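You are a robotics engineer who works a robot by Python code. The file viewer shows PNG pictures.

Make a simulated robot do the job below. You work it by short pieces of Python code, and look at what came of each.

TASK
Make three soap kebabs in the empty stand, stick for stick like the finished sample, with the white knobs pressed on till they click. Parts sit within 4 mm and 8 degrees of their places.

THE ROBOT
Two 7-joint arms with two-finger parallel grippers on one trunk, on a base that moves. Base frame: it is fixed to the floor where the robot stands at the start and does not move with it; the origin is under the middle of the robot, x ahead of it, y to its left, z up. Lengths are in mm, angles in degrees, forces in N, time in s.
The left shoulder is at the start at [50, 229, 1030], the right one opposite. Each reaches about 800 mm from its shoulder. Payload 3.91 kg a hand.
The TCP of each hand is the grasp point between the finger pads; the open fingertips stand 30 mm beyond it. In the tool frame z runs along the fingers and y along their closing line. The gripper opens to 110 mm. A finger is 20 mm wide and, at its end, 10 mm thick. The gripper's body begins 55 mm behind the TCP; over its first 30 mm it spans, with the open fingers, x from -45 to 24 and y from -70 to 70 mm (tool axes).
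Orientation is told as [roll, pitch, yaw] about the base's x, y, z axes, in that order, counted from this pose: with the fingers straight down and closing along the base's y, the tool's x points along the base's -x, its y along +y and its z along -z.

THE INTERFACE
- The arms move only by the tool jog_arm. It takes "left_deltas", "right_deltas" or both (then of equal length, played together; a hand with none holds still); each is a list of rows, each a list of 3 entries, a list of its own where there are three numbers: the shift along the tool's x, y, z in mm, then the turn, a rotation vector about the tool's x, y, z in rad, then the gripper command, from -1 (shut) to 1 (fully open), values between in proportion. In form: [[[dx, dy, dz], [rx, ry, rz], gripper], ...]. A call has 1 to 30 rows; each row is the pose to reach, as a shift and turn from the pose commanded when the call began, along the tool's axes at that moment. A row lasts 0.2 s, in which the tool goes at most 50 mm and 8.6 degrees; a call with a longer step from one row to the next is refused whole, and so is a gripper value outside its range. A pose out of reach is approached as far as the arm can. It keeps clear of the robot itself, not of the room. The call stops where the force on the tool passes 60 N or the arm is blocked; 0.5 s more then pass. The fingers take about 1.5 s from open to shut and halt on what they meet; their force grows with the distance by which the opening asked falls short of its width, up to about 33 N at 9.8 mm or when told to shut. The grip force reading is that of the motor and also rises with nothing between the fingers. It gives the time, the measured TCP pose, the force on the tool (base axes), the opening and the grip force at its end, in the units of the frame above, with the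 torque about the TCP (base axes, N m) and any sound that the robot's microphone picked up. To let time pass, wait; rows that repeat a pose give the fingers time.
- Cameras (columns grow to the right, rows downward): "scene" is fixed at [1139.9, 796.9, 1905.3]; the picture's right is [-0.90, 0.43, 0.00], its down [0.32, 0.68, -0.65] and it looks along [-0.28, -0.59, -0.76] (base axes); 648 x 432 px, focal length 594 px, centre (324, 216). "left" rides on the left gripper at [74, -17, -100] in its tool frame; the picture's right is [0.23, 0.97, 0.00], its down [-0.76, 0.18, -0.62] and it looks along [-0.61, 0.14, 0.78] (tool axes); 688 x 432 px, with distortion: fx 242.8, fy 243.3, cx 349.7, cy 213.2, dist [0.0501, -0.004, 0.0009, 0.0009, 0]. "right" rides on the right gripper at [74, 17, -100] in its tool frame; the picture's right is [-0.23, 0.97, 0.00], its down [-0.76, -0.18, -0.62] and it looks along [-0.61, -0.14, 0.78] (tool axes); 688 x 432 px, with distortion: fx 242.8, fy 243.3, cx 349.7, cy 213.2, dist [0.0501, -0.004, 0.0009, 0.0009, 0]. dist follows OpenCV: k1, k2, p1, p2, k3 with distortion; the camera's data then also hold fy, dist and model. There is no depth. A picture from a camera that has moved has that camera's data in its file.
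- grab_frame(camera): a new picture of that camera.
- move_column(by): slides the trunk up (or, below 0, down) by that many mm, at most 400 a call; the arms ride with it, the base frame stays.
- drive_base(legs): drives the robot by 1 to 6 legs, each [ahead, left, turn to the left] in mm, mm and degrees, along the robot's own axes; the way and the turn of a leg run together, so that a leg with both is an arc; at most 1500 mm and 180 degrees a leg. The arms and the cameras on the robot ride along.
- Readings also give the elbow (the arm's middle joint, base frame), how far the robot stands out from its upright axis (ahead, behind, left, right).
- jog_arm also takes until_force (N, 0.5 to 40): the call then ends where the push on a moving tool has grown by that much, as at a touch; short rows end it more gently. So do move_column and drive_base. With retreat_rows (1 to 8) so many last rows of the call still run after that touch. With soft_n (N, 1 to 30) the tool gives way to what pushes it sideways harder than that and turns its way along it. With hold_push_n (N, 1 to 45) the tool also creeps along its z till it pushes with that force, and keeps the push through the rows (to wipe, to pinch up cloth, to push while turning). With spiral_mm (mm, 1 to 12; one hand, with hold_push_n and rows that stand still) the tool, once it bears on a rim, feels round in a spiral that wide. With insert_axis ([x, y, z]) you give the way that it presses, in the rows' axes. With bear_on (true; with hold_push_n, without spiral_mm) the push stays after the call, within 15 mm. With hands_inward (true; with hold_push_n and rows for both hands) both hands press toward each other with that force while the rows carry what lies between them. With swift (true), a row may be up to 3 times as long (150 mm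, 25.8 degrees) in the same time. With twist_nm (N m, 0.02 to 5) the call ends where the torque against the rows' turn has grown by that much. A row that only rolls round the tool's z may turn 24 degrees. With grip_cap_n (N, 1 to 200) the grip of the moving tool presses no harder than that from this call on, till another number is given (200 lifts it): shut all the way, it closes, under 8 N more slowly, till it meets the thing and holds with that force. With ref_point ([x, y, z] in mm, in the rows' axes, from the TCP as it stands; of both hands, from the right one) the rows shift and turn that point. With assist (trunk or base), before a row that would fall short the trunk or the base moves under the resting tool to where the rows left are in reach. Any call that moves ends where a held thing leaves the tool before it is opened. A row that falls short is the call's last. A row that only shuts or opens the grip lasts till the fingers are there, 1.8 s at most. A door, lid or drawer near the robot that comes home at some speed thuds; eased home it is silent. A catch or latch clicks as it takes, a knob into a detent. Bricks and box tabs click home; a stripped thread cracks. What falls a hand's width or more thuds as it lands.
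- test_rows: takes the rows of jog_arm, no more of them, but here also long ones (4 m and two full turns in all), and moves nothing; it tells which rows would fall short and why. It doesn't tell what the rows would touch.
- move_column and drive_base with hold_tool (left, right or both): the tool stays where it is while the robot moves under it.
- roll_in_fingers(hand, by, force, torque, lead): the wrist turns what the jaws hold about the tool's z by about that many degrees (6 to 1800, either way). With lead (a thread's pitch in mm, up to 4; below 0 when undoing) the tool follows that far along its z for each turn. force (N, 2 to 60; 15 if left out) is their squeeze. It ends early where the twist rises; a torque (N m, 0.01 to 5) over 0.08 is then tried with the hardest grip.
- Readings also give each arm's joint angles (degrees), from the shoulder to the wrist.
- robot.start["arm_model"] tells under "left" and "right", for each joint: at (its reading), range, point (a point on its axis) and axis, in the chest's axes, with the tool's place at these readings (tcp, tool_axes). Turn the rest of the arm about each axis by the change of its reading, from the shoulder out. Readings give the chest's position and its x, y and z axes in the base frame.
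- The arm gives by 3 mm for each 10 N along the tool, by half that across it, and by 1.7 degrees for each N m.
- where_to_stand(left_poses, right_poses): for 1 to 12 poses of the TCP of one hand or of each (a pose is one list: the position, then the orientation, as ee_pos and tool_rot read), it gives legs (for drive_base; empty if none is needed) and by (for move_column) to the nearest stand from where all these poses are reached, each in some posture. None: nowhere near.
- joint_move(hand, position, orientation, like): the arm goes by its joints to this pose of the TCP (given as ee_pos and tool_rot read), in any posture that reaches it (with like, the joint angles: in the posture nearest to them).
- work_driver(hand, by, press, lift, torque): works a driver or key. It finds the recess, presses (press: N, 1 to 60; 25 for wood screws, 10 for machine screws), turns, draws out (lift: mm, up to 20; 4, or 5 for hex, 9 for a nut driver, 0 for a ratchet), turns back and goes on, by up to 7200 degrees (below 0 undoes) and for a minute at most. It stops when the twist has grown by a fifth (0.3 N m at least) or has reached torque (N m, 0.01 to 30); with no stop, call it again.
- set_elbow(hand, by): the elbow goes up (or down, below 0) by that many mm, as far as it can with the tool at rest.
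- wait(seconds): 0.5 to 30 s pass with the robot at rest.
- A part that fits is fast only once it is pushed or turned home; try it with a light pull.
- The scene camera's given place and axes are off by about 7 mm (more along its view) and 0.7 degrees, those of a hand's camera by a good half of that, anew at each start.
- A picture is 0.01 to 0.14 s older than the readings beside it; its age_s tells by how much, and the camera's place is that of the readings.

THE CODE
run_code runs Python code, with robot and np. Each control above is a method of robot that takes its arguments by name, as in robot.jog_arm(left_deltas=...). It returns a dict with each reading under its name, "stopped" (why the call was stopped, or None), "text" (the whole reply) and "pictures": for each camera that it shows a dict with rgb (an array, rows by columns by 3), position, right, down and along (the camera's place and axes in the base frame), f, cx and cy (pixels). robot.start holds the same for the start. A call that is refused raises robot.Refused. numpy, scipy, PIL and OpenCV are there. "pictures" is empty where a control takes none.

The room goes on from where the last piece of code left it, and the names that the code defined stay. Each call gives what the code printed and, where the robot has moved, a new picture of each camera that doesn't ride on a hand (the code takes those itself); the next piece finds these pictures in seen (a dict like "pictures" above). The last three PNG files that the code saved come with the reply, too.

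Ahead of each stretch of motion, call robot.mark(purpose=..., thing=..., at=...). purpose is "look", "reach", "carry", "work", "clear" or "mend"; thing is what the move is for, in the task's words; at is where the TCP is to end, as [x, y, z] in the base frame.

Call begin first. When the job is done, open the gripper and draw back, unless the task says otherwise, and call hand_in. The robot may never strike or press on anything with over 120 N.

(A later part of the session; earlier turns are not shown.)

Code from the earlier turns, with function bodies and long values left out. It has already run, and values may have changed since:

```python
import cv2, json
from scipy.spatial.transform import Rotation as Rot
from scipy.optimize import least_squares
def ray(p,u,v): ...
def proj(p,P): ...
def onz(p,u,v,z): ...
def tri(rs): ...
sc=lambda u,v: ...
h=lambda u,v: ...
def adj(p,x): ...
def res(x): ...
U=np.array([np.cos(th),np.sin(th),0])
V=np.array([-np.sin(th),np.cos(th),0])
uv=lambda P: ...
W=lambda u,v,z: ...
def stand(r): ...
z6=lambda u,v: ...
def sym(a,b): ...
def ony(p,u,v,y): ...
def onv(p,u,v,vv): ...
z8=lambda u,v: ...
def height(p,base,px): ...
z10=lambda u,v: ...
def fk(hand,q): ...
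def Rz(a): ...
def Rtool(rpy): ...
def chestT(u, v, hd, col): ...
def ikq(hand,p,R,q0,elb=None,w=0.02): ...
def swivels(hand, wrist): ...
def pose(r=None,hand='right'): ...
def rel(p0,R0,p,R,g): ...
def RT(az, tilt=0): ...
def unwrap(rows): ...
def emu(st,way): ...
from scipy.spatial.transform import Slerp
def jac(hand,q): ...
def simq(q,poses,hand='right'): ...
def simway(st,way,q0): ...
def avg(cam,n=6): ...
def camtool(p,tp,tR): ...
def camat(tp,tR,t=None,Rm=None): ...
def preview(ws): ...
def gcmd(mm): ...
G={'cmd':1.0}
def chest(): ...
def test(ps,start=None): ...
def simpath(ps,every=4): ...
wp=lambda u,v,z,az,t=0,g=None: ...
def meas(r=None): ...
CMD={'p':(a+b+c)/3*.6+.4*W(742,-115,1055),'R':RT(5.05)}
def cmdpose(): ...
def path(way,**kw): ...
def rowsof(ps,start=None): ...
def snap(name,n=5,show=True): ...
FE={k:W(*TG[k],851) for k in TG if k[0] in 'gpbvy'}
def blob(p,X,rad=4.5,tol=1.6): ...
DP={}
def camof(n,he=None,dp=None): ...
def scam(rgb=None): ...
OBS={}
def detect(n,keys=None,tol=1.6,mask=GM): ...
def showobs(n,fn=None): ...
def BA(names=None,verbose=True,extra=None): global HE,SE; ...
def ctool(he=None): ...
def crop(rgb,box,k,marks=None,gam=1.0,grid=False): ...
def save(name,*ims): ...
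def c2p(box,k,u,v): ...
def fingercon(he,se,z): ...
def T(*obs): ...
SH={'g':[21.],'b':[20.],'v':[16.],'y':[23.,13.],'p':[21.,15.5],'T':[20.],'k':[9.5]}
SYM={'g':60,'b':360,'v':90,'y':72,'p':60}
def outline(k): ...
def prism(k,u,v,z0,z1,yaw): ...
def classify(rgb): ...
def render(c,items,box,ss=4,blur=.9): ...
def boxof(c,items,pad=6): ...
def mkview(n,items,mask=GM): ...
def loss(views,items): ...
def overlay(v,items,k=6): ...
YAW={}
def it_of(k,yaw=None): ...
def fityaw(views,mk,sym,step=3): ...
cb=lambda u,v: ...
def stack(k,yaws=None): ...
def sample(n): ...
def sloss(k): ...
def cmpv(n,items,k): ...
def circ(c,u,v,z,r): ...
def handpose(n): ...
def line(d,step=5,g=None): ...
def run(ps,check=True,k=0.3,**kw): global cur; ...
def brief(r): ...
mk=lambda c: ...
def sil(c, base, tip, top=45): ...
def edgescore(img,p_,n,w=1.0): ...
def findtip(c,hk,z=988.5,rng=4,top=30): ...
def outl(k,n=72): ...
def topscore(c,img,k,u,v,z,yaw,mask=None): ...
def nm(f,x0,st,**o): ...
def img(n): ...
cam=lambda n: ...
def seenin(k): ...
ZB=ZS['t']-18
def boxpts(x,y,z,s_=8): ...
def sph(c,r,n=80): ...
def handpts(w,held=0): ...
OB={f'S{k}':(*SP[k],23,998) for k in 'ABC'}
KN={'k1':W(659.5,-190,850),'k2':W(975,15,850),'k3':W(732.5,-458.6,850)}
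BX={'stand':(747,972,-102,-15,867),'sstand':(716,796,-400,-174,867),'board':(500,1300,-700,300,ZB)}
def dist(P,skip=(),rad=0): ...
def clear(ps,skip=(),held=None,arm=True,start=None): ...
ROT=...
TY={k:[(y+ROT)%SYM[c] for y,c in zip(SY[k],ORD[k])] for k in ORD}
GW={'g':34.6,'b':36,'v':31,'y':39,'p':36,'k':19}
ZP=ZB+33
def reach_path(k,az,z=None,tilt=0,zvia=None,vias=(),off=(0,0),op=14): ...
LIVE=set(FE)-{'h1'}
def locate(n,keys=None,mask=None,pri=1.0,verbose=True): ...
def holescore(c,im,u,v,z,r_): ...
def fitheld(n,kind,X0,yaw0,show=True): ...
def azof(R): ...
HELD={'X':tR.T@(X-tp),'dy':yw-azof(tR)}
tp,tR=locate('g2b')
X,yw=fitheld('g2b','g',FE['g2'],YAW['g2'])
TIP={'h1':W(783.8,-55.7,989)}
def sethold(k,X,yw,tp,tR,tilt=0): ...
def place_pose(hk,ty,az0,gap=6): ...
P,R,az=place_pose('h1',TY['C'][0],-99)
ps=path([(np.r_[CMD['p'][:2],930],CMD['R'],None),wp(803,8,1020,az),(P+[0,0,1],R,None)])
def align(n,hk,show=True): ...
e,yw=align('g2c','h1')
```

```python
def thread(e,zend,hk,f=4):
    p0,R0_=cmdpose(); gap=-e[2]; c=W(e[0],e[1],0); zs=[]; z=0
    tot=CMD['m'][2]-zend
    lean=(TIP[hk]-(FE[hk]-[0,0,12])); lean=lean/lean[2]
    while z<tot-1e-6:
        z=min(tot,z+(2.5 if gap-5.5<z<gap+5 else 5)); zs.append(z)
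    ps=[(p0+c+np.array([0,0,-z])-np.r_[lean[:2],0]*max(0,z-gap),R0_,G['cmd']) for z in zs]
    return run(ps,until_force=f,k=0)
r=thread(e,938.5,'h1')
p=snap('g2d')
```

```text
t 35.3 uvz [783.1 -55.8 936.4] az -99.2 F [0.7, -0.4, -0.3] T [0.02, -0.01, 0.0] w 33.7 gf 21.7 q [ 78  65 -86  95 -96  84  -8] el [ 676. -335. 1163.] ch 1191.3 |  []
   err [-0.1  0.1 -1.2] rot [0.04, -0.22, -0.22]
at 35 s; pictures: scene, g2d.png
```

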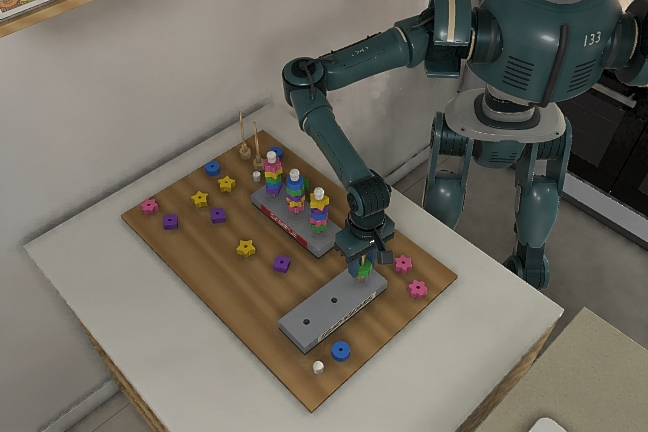

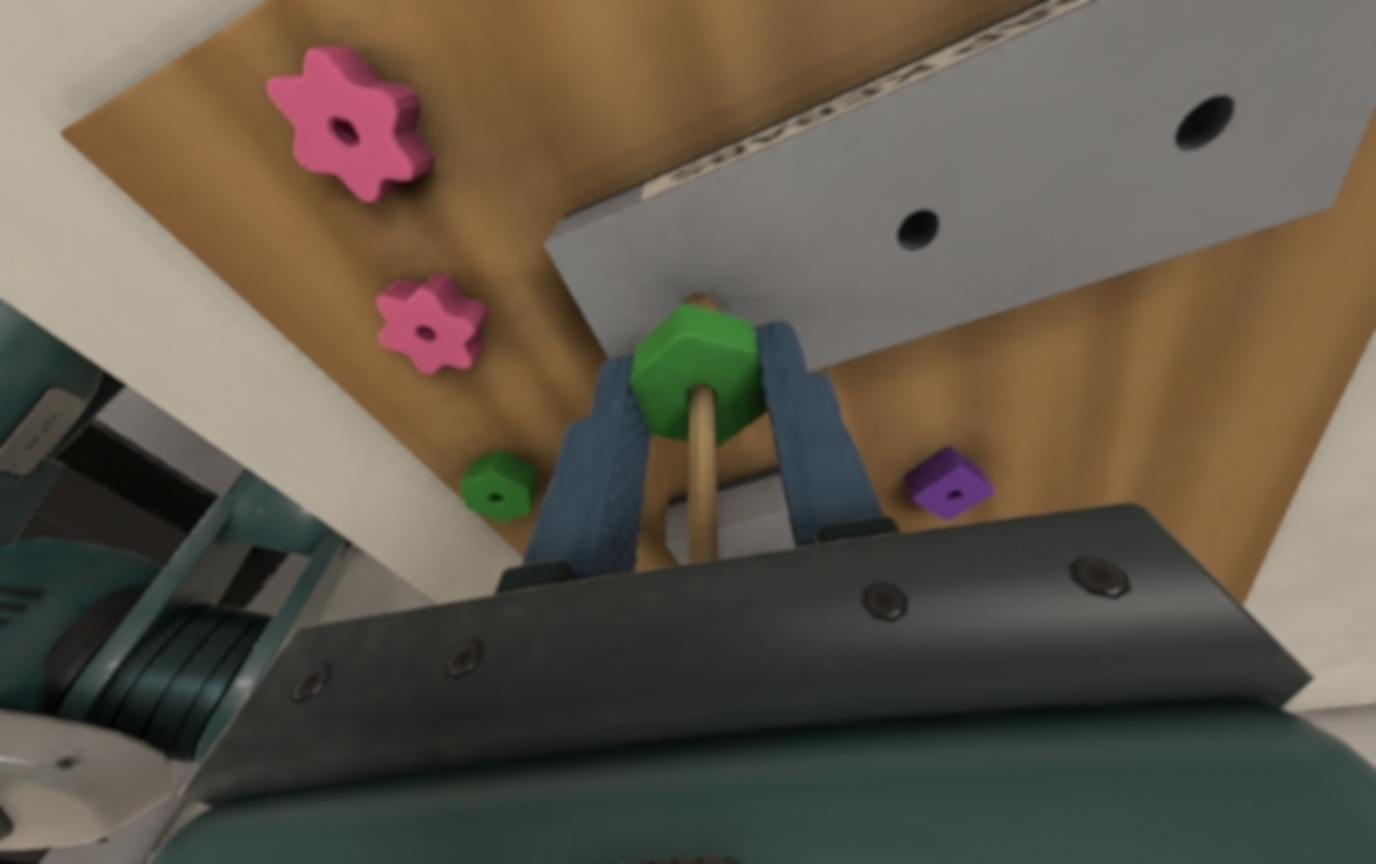

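```python
def release(hk,name,thing,zc=1031,gnext=None):
    g=gcmd(GW[HELD['k'][0]]+14); p0,R0_=cmdpose()
    top=np.r_[p0[:2],zc]
    robot.mark(purpose='clear',thing=thing,at=list(map(float,top)))
    G0=G['cmd']; G['cmd']=g
    ps=[(p0,R0_,g)]+path([(top,R0_,gnext or g)],vmax=30,ease=2); G['cmd']=G0
    run(ps); snap(name,show=False)
def tipcheck(n,hk,kind=None,lvl=None,yaw=None):
    locate(n); c=camof(n); t=findtip(c,hk,989,top=25); print('tip',uv(t),'was',uv(TIP[hk])); TIP[hk]=t
    mk=[circ(c,*uv(t),3)]
    if kind:
        z=886+18*(lvl+1); h0=uv(FE[hk]); oo=nm(lambda x_:-topscore(c,img(n),kind,x_[0],x_[1],z,x_[2]),[h0[0],h0[1],yaw],[.5,.5,3])
        print('placed',oo.x.round(1).tolist(),'wanted',h0[:2],round(yaw,1)); q=proj(c,prism(kind,*oo.x[:2],z-18,z,oo.x[2])[1]); mk.append(np.vstack([q,q[:1]]))
    m=proj(c,t)[0].astype(int); Sn=avg('scene',4); cs=scam(Sn['rgb']); ms=proj(cs,t)[0].astype(int)
    save('a',crop(c['rgb'],(m[0]-45,max(0,m[1]-75),m[0]+45,m[1]+35),8,mk,.8),crop(cs['rgb'],(ms[0]-22,ms[1]-15,ms[0]+22,ms[1]+58),12,[circ(cs,*uv(t),3)],.8))
release('h1','g2e','green soap'); tipcheck('g2e','h1','g',0,TY['C'][0])
```

```text
t 37.2 uvz [ 783.7  -56.4 1029.6] az -99.2 F [-0.1, -0.4, -0.4] T [0.03, 0.03, 0.01] w 49.2 gf 0.1 q [ 86  65 -80  96 -91  97  -8] el [ 678. -332. 1186.] ch 1191.3 |  []
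   err [ 0.1 -0.9 -0.8] rot [0.04, -0.22, -0.22]
locate g2e {'g1': [0.1, 0.1], 'p1': [0.0, 0.0], 'p2': [0.0, -0.0], 'v1': [-0.0, 0.0], 'y1': [-0.2, 0.2], 'h2': [0.0, -0.1], 'h3': [-0.0, -0.1]} dp [-0.2 -0.2  0.1] [-0.04, 0.01, -0.03]
tip [783.8 -55.9 989. ] was [783.8 -55.7 989. ]
placed [783.9, -55.4, 20.1] wanted [783.7 -55.4] 20.9
at 37 s; pictures: scene, a.png
```

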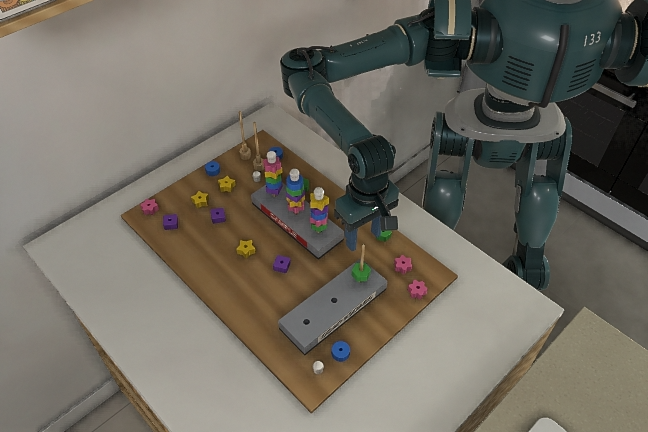

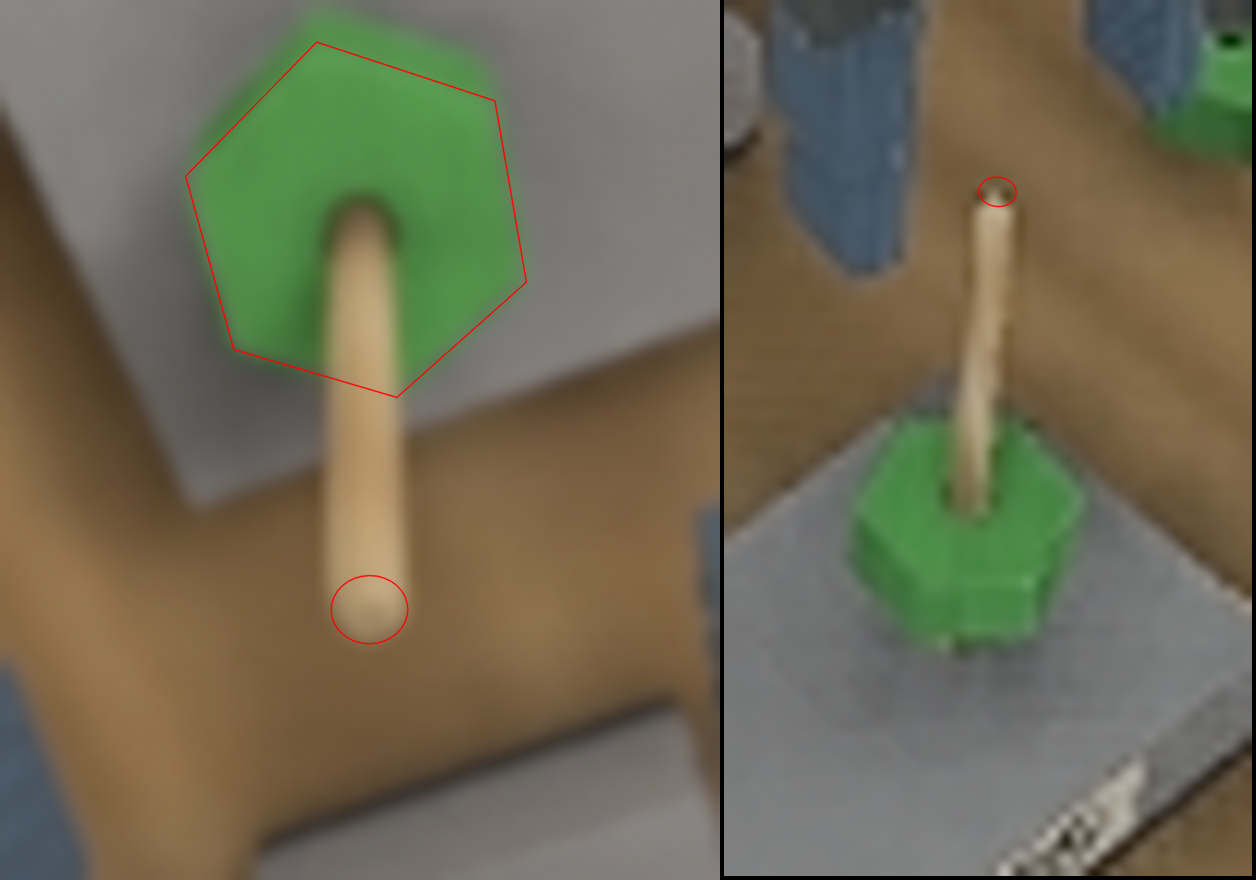

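```python
STK={'h1':0}
def setstack(hk,n):
    h0=uv(FE[hk]); OB[hk+'s']=(h0[0],h0[1],22,886+18*n)
setstack('h1',1)
NAME={'g':'green soap','p':'pink soap','b':'blue soap','v':'purple soap','y':'yellow soap','k':'white knob'}
def rmid(Ra,Rb,a): return Slerp([0,1],Rot.from_matrix([Ra,Rb]))(a).as_matrix()
def okc(c,lim): return all(c[k][0]>=lim.get(k,-1e9) for k in('body','fing','held') if k in c)
def plan_reach(k,P,R,g,zv=None):
    p0,R0_=cmdpose(); D=np.linalg.norm((P-p0)[:2]); best=None
    for zv_ in ([zv] if zv else [P[2]+55,P[2]+90,P[2]+130,1030]):
        for f,z in((.5,1000),(.45,1022),(.6,1036),(.8,1042)):
            way=[(np.r_[(p0+(P-p0)*f)[:2],max(z,zv_+8)],rmid(R0_,R,min(1,f*1.05)),g)]
            if z>1030: way=[(np.r_[(p0+(P-p0)*min(.25,40/D))[:2],z],rmid(R0_,R,min(.25,40/D)),g)]+way
            way+=[(np.r_[P[:2],zv_],R,g),(P,R,g)]
            ps=path(way); c=clear(ps,(k,),arm=False); ce=clear(ps[-1:],(k,),arm=False,start=(P,R))
            if okc(c,{'body':min(18,ce['body'][0]-2),'fing':min(9,ce['fing'][0]-2)}): return ps
    raise RuntimeError(str(c))
def pickpose(k,az,tilt=0):
    X=(KN[k] if k[0]=='k' else FE[k]); R=RT(az,tilt); off=np.zeros(3)
    if k[0]=='y':
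        a=np.radians(YAW[k]+72*np.arange(5)); yd=uv(R[:,1]); d=np.cos(a)*yd[0]+np.sin(a)*yd[1]; off=R[:,1]*2.6*np.sign(d[np.abs(d).argmax()])
    t=np.radians(tilt); ztip=ZB+(3 if tilt==0 else 2.5)+10*np.sin(t)   # centre of the fingertips' end
    back=(ZB+13-ztip)/np.cos(t) if tilt else 0                          # finger's mid line meets the axis 13 mm up
    tipc=np.r_[X[:2],ztip]+np.r_[R[:2,2],0]*back+off
    return tipc-R[:,2]*30,R
def pick(k,az,tilt=0,go=True,zv=None,sq=7):
    P,R=pickpose(k,az,tilt); g=gcmd(GW[k[0]]+14)
    ps=plan_reach(k,P,R,g,zv); c=clear(ps,(k,)); print(len(ps),c)
    if not go: print(test(ps)); return
    assert c['arm'][0]>8
    robot.mark(purpose='reach',thing=NAME[k[0]],at=list(map(float,P)))
    r=run(ps+[(P,R,gcmd(GW[k[0]]-sq))]*2)
    n=k+'b'; snap(n,show=False); LIVE.discard(k); tp,tR=locate(n)
    if k[0]!='k':
        X,yw=fitheld(n,k[0],FE[k],YAW.get(k,0)); sethold(k,X,yw,tp,tR,tilt)
def plan_carry(P,R):
    p0,R0_=cmdpose(); D=np.linalg.norm((P-p0)[:2]); dz=P[2]-1028
    for zl in(45,90,130,170):
        for f,z in((.55,1018),(.5,1032),(.4,1042),(.2,1046)):
            z=max(z+dz,p0[2]+zl+4)
            way=[(p0+[0,0,zl],R0_,None),(np.r_[(p0+(P-p0)*f)[:2],z],rmid(R0_,R,f),None)]
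            if z>P[2]+6: f2=max(f+.2,1-45/D); way+=[(np.r_[(p0+(P-p0)*f2)[:2],z],rmid(R0_,R,f2),None)]
            ps=path(way+[(P,R,None)]); c=clear(ps,held=HELD['pts'],arm=False,skip=(HK,)); c0=clear([(p0,R0_,G['cmd'])],held=HELD['pts'],arm=False,skip=(HK,)); c2=clear(ps,held=HELD['pts'],arm=False)
            if okc(c,{'body':min(18,c0['body'][0]-2),'fing':min(10,c0['fing'][0]-2),'held':min(12,c0['held'][0]-2)}) and okc(c2,{'fing':6,'held':4.5}): return ps
    raise RuntimeError(str((c,c2)))
def carry(hk,ty,az0,lvl,go=True):
    global HK,E_
    HK=hk; P,R,az=place_pose(hk,ty,az0,7); ps=plan_carry(P,R); c=clear(ps,held=HELD['pts']); print(len(ps),'az %.1f'%az,c)
    if not go: print(test(ps)); return
    assert c['arm'][0]>8
    zend=P[2]-7-(989-(886+18*lvl))
    robot.mark(purpose='carry',thing=NAME[HELD['k'][0]],at=list(map(float,np.r_[P[:2],max(zend,938)])))
    run(ps); E_,yw=align(HELD['k']+'c',hk)
pick('p2',-117)
```

```text
9 {'body': (43.4, 'h1s'), 'fing': (15.3, 'h1'), 'arm': (65.6, 'SC'), 'q': [71, 49, -89, 96, -104, 78, 28], 'j2/j6': (64, 98)}
t 40.1 uvz [701.7  34.8 862.6] az -117.0 F [-0.6, 0.4, 0.1] T [-0.01, 0.03, -0.01] w 35.5 gf 21.2 q [  72   49  -91   96 -103   77   28] el [ 687. -257. 1122.] ch 1187.9 |  ['right_mean force: [0.08, 0.13, 0.4]']
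   err [ 1.1  0.6 -1. ] rot [0.0, 0.22, -0.0]
locate p2b no features
hole [701.09, 33.56, 3.73] outline [700.75, 33.67, 2.88] expected [700.7  33.9 848.1] 3.0
held [-1.2 -0.3 14. ] up [-0.002, -0.003, -1.0] dy 119.9
at 40 s; pictures: scene, a.png
```

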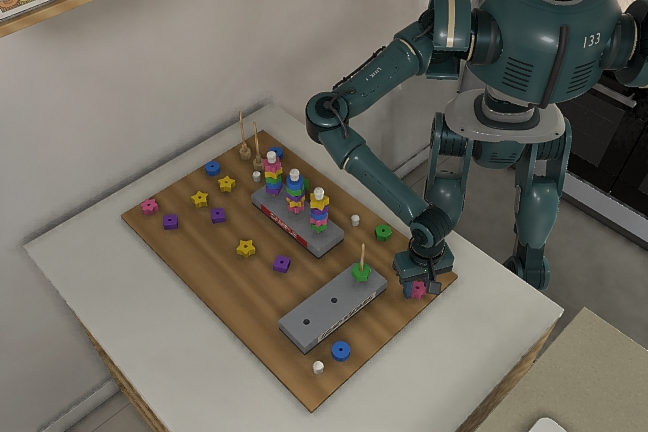

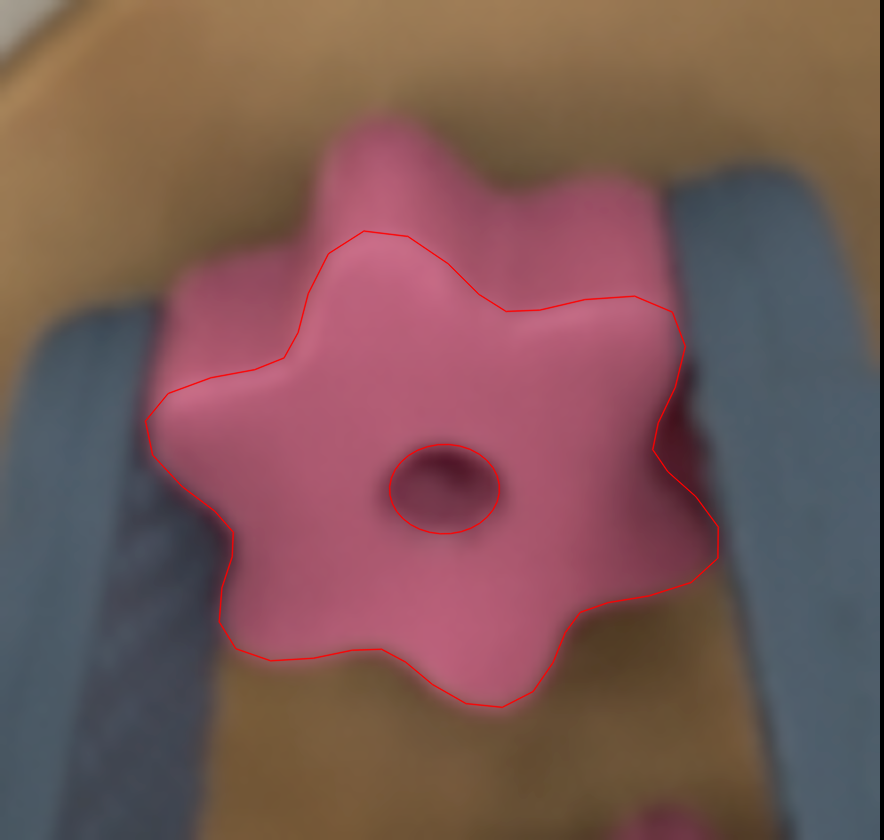

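```python
def put(hk,lvl,f=4):
    zs=886+18*lvl
    zend=CMD['m'][2]+E_[2]-(989-zs)+1.2
    if HELD['tilt']==0: zend=max(zend,937.5)
    assert np.hypot(*E_[:2])<3.5
    return thread(E_,zend,hk,f)
carry('h1',TY['C'][1],-113,1)
r=put('h1',1)
p=snap('p2d',n=2)
```

```text
9 az -113.5 {'body': (44.6, 'h1s'), 'fing': (10.3, 'h1'), 'held': (7.8, 'h1'), 'arm': (72.5, 'h1'), 'q': [88, 65, -82, 96, -90, 96, 6], 'j2/j6': (65, 97)}
t 42.3 uvz [ 782.8  -53.5 1028.4] az -113.8 F [0.2, -0.7, -0.1] T [0.02, 0.0, -0.02] w 35.5 gf 21.6 q [ 88  65 -82  96 -90  96   7] el [ 676. -336. 1187.] ch 1190.5 |  []
   err [-2.5  0.   0.5] rot [-0.05, 0.13, -0.31]
locate p2c {'p1': [0.1, 0.1], 'v1': [-0.0, -0.0], 'y1': [-0.1, -0.1], 'h2': [0.1, -0.0]} dp [ 0.5 -0.3 -0.3] [0.03, -0.01, 0.02]
hole [781.72, -56.06, 3.54] outline [781.84, -56.05, 6.15] expected [ 781.7  -56.2 1014.2] 6.1
tilt of soap [-0.11, 0.02] yaw 6.2 tip - hole [2.01, 0.15, -7.19]
t 46.7 uvz [784.7 -53.6 935.9] az -113.9 F [-0.1, 0.1, -0.5] T [-0.01, 0.0, -0.01] w 35.5 gf 21.2 q [ 78  64 -85  94 -96  84   6] el [ 677. -334. 1157.] ch 1190.5 |  []
   err [-1.   0.8 -0.8] rot [-0.08, 0.0, -0.32]
at 47 s; pictures: scene, a.png, p2d.png
```

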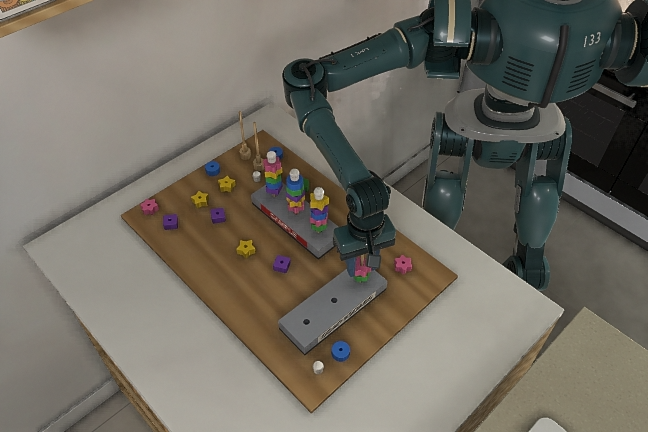

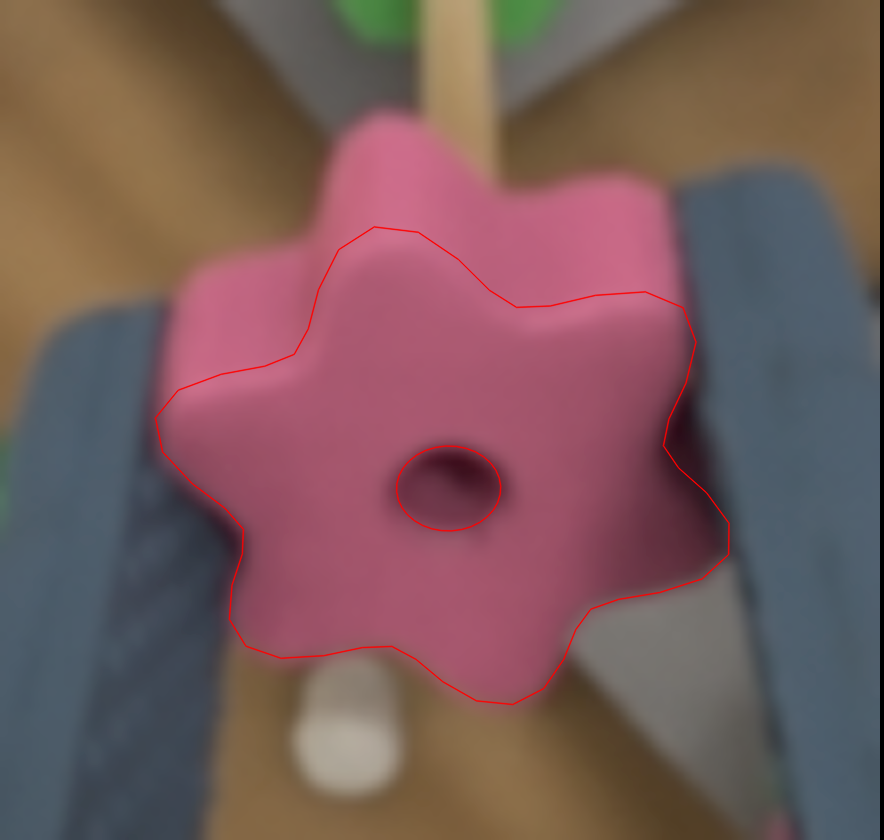

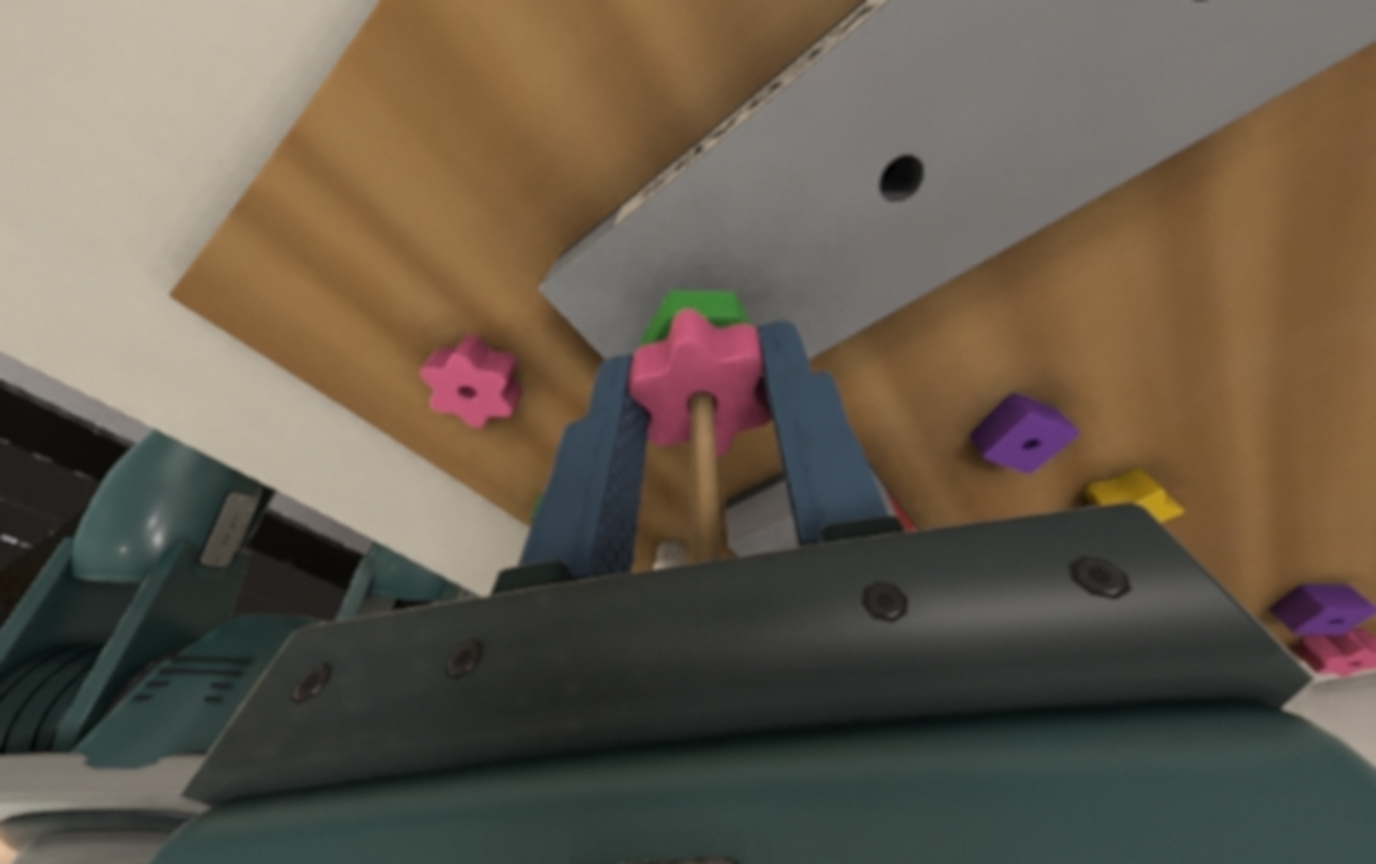

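```python
release('h1','p2e','pink soap'); tipcheck('p2e','h1','p',1,TY['C'][1]); setstack('h1',2)
c,Rb=chest(); print('shoulder',uv(c+Rb@[50,-229,0]))
for az,t in((-135,12),(-150,12),(-120,14)): pick('b1',az,t,go=False)
```

```text
t 48.6 uvz [ 785.   -54.6 1032. ] az -113.9 F [0.0, -0.6, 0.4] T [-0.01, 0.03, -0.01] w 50.3 gf 0.0 q [ 88  65 -82  95 -90  97   7] el [ 677. -336. 1186.] ch 1190.4 |  []
   err [-1.5  0.2  1.2] rot [0.02, -0.04, -0.32]
locate p2e {'p1': [0.1, 0.1], 'v1': [-0.1, -0.0], 'y1': [0.0, -0.2], 'h2': [0.1, -0.1]} dp [ 0.7 -0.1 -0.3] [0.04, -0.02, 0.05]
tip [783.3 -55.8 989. ] was [783.8 -55.9 989. ]
placed [784.2, -55.1, 6.0] wanted [783.7 -55.4] 6.4
shoulder [ 383.3 -233.4 1190.4]
9 {'body': (45.8, 'stand'), 'fing': (-1.8, 'stand'), 'arm': (41.3, 'h1'), 'q': [72, 42, -83, 49, -97, 65, 5], 'j2/j6': (64, 95)}
every row is in reach
9 {'body': (45.8, 'stand'), 'fing': (-5.4, 'stand'), 'arm': (38.6, 'h1'), 'q': [73, 42, -84, 51, -101, 66, 23], 'j2/j6': (64, 96)}
every row is in reach
9 {'body': (44.7, 'stand'), 'fing': (2.7, 'stand'), 'arm': (44.4, 'h1'), 'q': [71, 44, -82, 49, -94, 64, -13], 'j2/j6': (64, 95)}
every row is in reach
at 49 s; pictures: scene, a.png
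```

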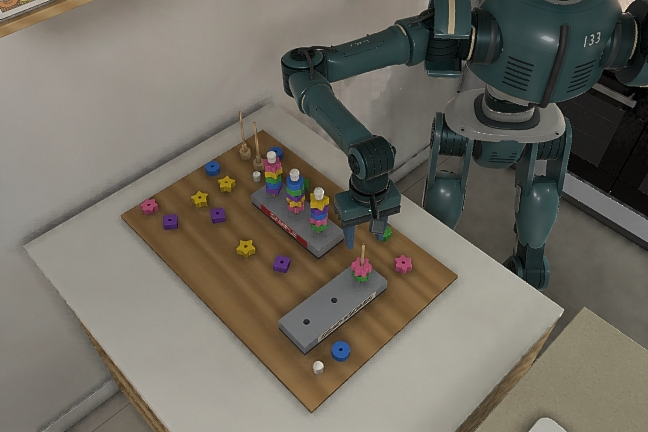

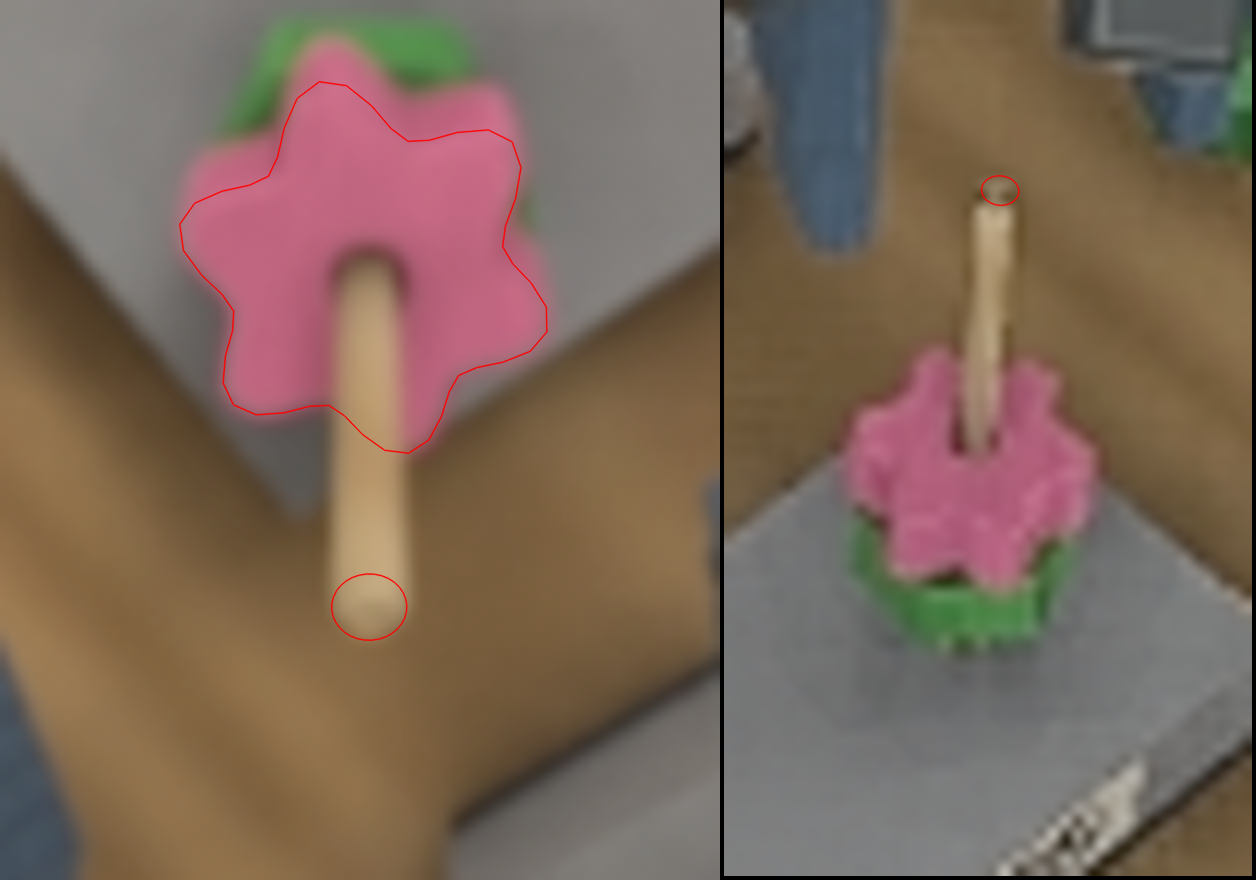

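```python
c=camof('h1a'); cor=np.array([uv(onz(c,*h(*a),866.1)) for a in[(600,157),(645,312),(1141,17),(1080,224)]]); print(cor)
SC=uv(FE['h2'])[:2]; sa=np.radians(ROT-90); SR=np.array([[np.cos(sa),-np.sin(sa)],[np.sin(sa),np.cos(sa)]]); print((cor[:,:2]-SC)@SR)
# knob tops: fit circle
SH['k']=[10.]
for k,ns in{'k1':['look1','R2','h1a','h1b','h1c','g2e','p2e','S'],'k2':['look1','S'],'k3':['look1','look2','s3a','s3b','s3c','S']}.items():
    ims=[]
    for n in ns:
        c=cam(n); m=proj(c,KN[k])[0]; r_=int(18*c['f']/((KN[k]-c['position'])@c['along']))+3; x0,y0=int(m[0])-r_,int(m[1])-r_
        if x0<0 or y0<0: continue
        u,v,_=uv(KN[k]); ims.append(cv2.resize(crop(c['rgb'],(x0,y0,x0+2*r_,y0+2*r_),10,[circ(c,u,v,850,10),circ(c,u,v,830,9)],.8),(260,260)))
    save(k,*ims[:5])
```

```text
[[ 745.6  -14.2  866.1]
 [ 742.4  -94.1  866.1]
 [ 974.5  -22.2  866.1]
 [ 972.1 -102.3  866.1]]
[[-114.7   39.9]
 [-114.9  -40.1]
 [ 114.5   40.3]
 [ 115.   -39.8]]
at 49 s; pictures: k1.png, k2.png, k3.png
```

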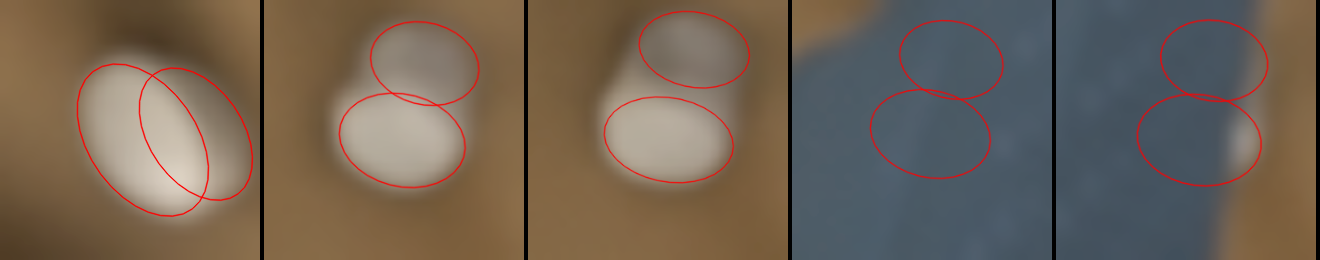

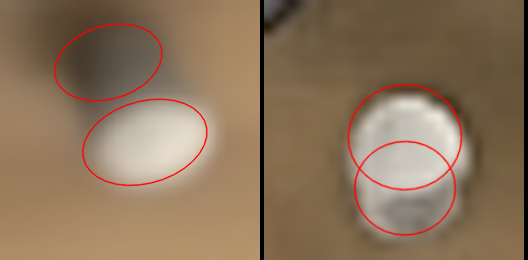

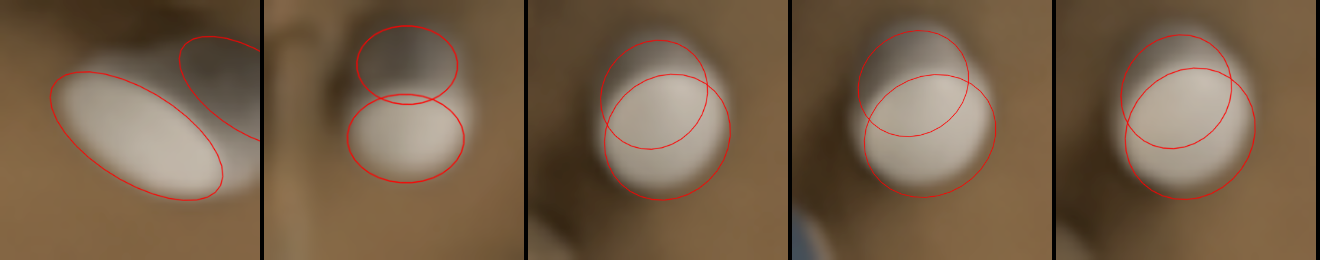

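```python
BX.pop('stand'); _dist=dist
def dist(P,skip=(),rad=0):
    Q=np.abs((P[:,:2]-SC)@SR)-[115,40]; D=np.c_[Q,P[:,2]-866.3]
    d=(np.linalg.norm(np.maximum(D,0),axis=1)+np.minimum(D.max(1),0)).min()-rad
    return min(_dist(P,skip,rad),(round(float(d),1),'stand'))
KN['k2']=W(975.5,15.8,850); KN['k1']=W(659.3,-190.3,850); KN['k3']=W(732.3,-457.5,850)
for az in(-100,-110,-120,-130):
  for t in(8,12):
    P,R=pickpose('b1',az,t); g=gcmd(48); G0=G['cmd']; G['cmd']=g
    c=clear([(P,R,g)],('b1',),arm=False,start=(P+[0,0,40],R)); G['cmd']=G0
    cc,Rb=chest(); print(az,t,c,round(np.linalg.norm(P-R[:,2]*190-(cc+Rb@[50,-229,0]))))
```

```text
-100 8 {'body': (48.5, 'stand'), 'fing': (7.3, 'k2')} 595
-100 12 {'body': (46.5, 'stand'), 'fing': (7.9, 'k2')} 587
-110 8 {'body': (48.5, 'stand'), 'fing': (7.5, 'k2')} 591
-110 12 {'body': (46.5, 'stand'), 'fing': (8.6, 'k2')} 582
-120 8 {'body': (48.5, 'stand'), 'fing': (9.3, 'k2')} 587
-120 12 {'body': (46.5, 'stand'), 'fing': (9.5, 'k2')} 577
-130 8 {'body': (48.5, 'stand'), 'fing': (7.8, 'stand')} 585
-130 12 {'body': (46.5, 'stand'), 'fing': (6.2, 'stand')} 573
at 49 s; pictures: none, as the robot has not moved
```

```python
pick('b1',-120,10)
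```

```text
9 {'body': (47.6, 'stand'), 'fing': (8.7, 'k2'), 'arm': (45.1, 'h1'), 'q': [73, 40, -83, 43, -94, 68, -15], 'j2/j6': (64, 95)}
t 51.6 uvz [919.   21.2 862.5] az -119.6 F [-0.3, 0.3, -0.1] T [-0.03, 0.0, 0.01] w 35.0 gf 18.9 q [ 72  39 -81  43 -95  69 -15] el [ 683. -203. 1116.] ch 1190.4 |  ['right_mean force: [0.27, 0.08, -0.04]']
   err [ 0.4  1.7 -0.6] rot [-0.22, 0.01, 0.38]
locate b1b no features
hole [919.97, 23.08, 3.71] outline [919.76, 22.79, 0.48] expected [920.3  22.2 848.1] 0
held [-0.2 -0.3 15.3] up [0.17, 0.002, -0.985] dy 120.1
at 52 s; pictures: scene, a.png
```

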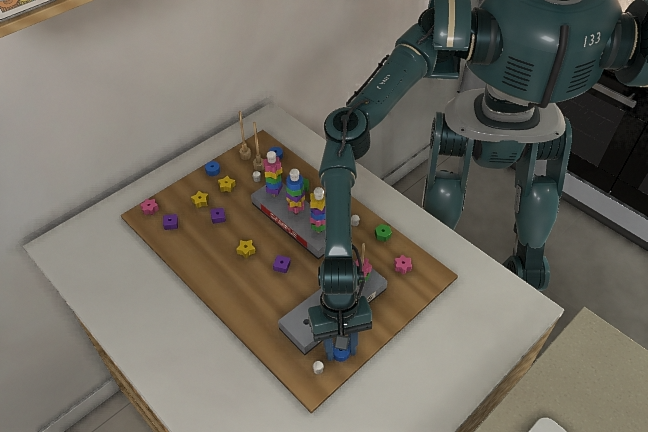

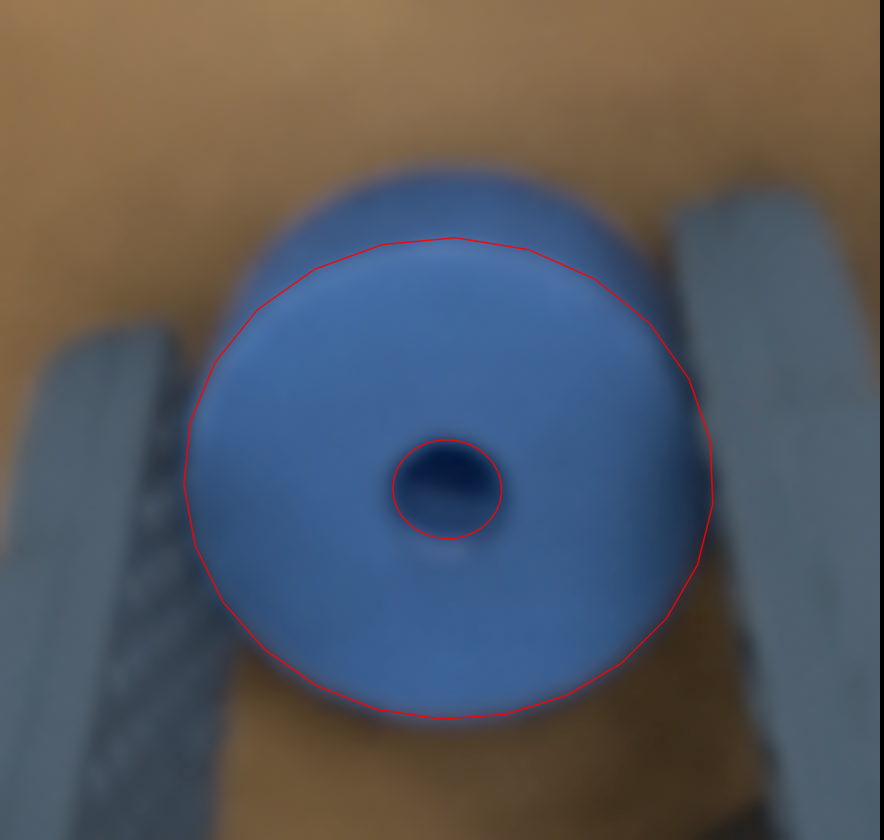

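```python
carry('h1',0,-122,2)
r=put('h1',2)
p=snap('b1d',n=2)
```

```text
9 az -122.0 {'body': (51.5, 'stand'), 'fing': (12.3, 'h1'), 'held': (4.8, 'h1'), 'arm': (53.5, 'h1'), 'q': [84, 72, -78, 103, -93, 87, 16], 'j2/j6': (72, 87)}
t 53.9 uvz [ 781.6  -59.  1029. ] az -121.9 F [0.5, -0.3, 0.0] T [-0.03, -0.02, -0.01] w 35.0 gf 18.7 q [ 86  72 -80 103 -92  87  16] el [ 663. -369. 1182.] ch 1188.2 |  []
   err [-0.8 -1.  -0.9] rot [0.02, 0.22, 0.13]
locate b1c {'p1': [0.1, 0.1], 'v1': [0.0, -0.1], 'y1': [-0.2, 0.0], 'h2': [0.2, -0.1]} dp [ 0.7 -0.2 -0.2] [0.03, -0.02, 0.01]
hole [783.22, -56.86, 3.63] outline [783.29, -56.77, 1.11] expected [ 783.1  -57.  1012.9] -1.8
tilt of soap [0.17, -0.26] yaw 1.1 tip - hole [0.12, 0.95, -5.94]
t 57.6 uvz [783.3 -56.  957. ] az -121.9 F [0.2, -0.2, -0.6] T [-0.02, -0.01, 0.02] w 35.0 gf 18.9 q [ 78  71 -84 103 -98  76  16] el [ 664. -368. 1170.] ch 1192.2 |  []
   err [-0.3  0.4 -0.2] rot [0.01, 0.15, 0.09]
at 58 s; pictures: scene, a.png, b1d.png
```

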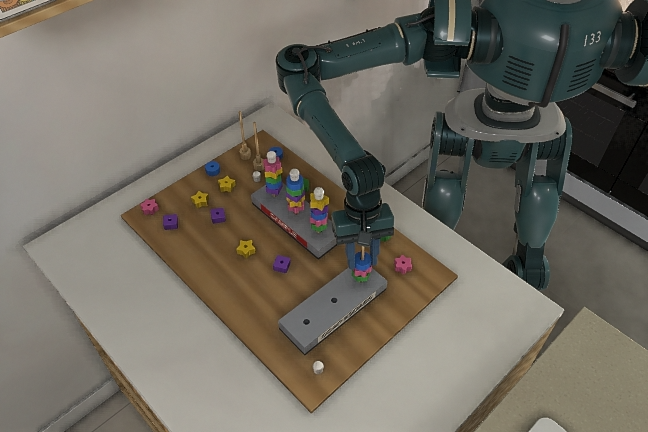

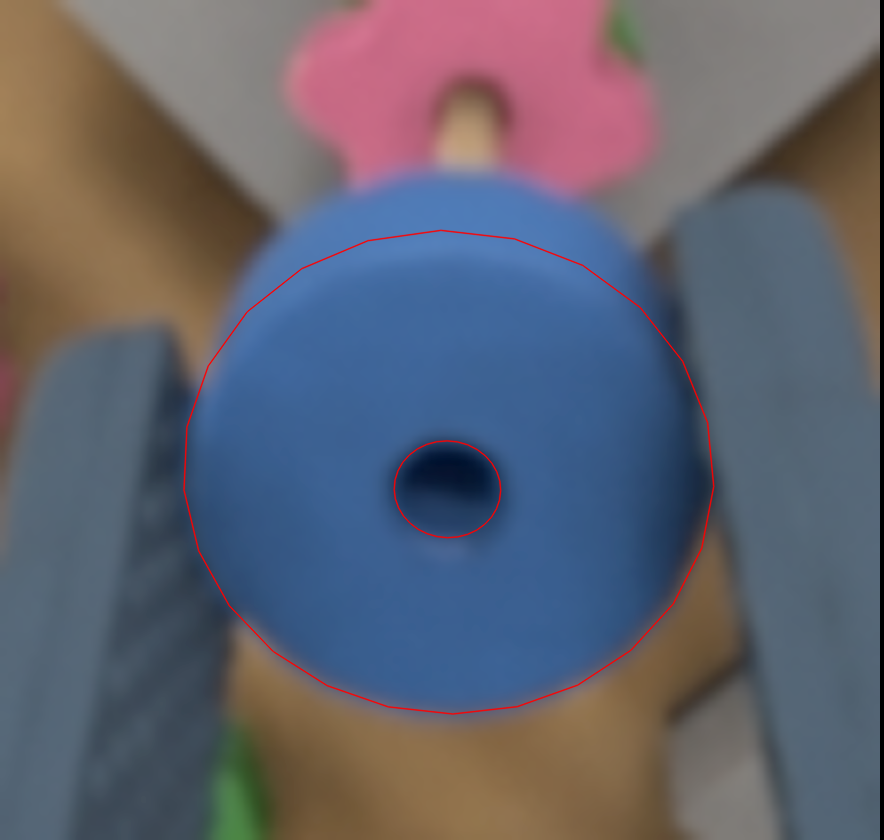

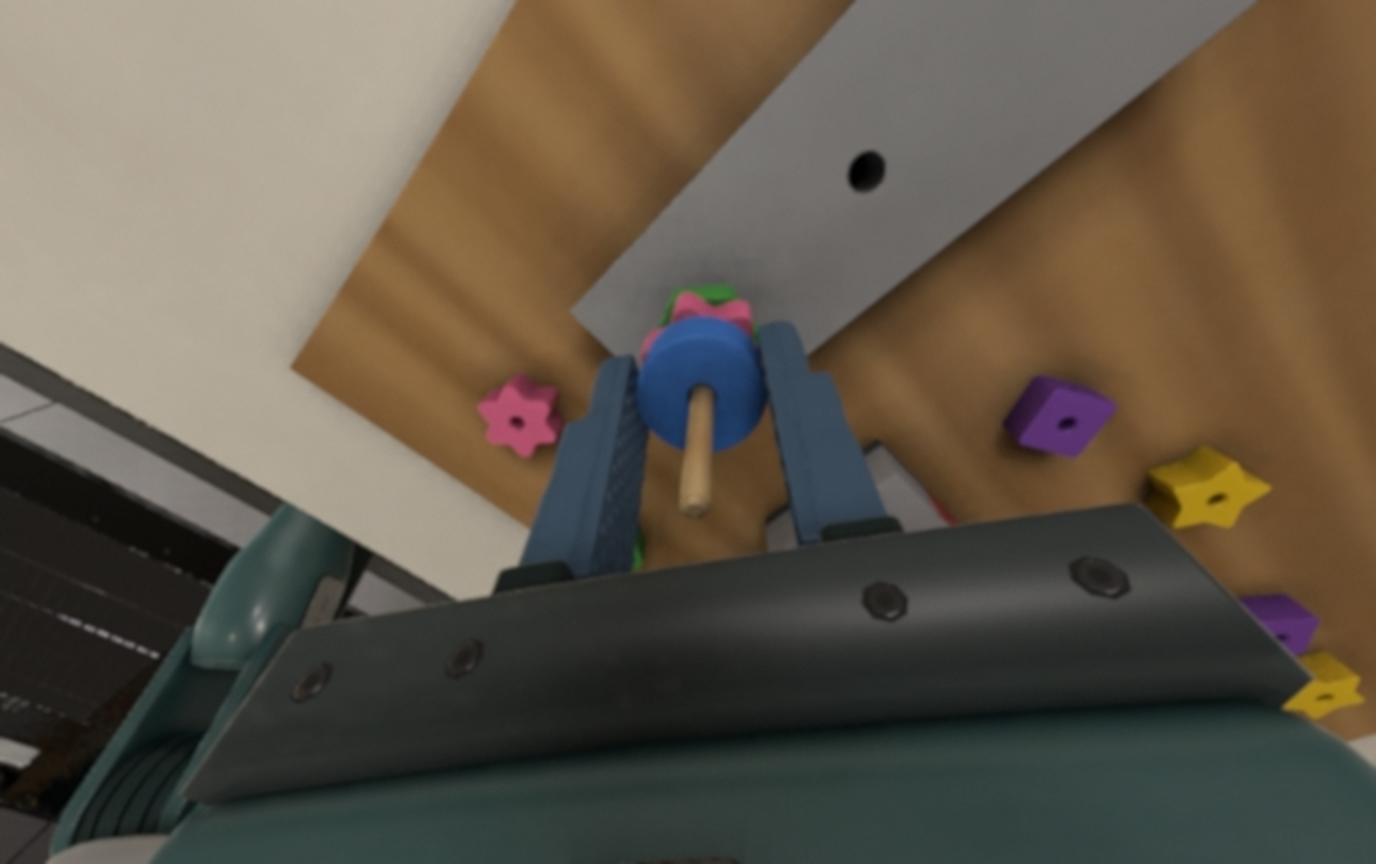

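```python
release('h1','b1e','blue soap'); tipcheck('b1e','h1','b',2,0); setstack('h1',3)
for t in(18,22):
    pick('v3',-215.9,t,go=False); P,R=pickpose('v3',-215.9,t); cc,Rb=chest(); print(np.linalg.norm(P-R[:,2]*190-(cc+Rb@[50,-229,0])))
```

```text
t 59.3 uvz [ 781.8  -58.3 1030.6] az -121.9 F [0.1, -0.1, 0.2] T [0.0, -0.03, 0.0] w 50.1 gf 0.0 q [ 85  72 -79 103 -93  87  16] el [ 664. -369. 1185.] ch 1192.2 |  []
   err [-1.2 -0.9 -0.2] rot [0.01, 0.15, 0.09]
locate b1e {'g1': [0.6, 0.2], 'p1': [0.0, 0.2], 'v1': [0.1, -0.2], 'y1': [-0.4, 0.0], 'h2': [0.2, -0.2]} dp [ 1.1 -0.4 -0.3] [0.05, -0.03, 0.08]
tip [783.7 -55.6 989. ] was [783.3 -55.8 989. ]
placed [784.5, -54.9, 5.1] wanted [783.7 -55.4] 0
17 {'body': (60.1, 'y2'), 'fing': (11.5, 'h1'), 'arm': (57.9, 'SA'), 'q': [63, 78, -95, 35, -78, 53, 37], 'j2/j6': (95, 87)}
every row is in reach
593.3534053131524
17 {'body': (56.8, 'v2'), 'fing': (11.4, 'h1'), 'arm': (55.5, 'SA'), 'q': [64, 81, -98, 44, -84, 48, 45], 'j2/j6': (96, 86)}
every row is in reach
581.3162056866579
at 59 s; pictures: scene, a.png
```

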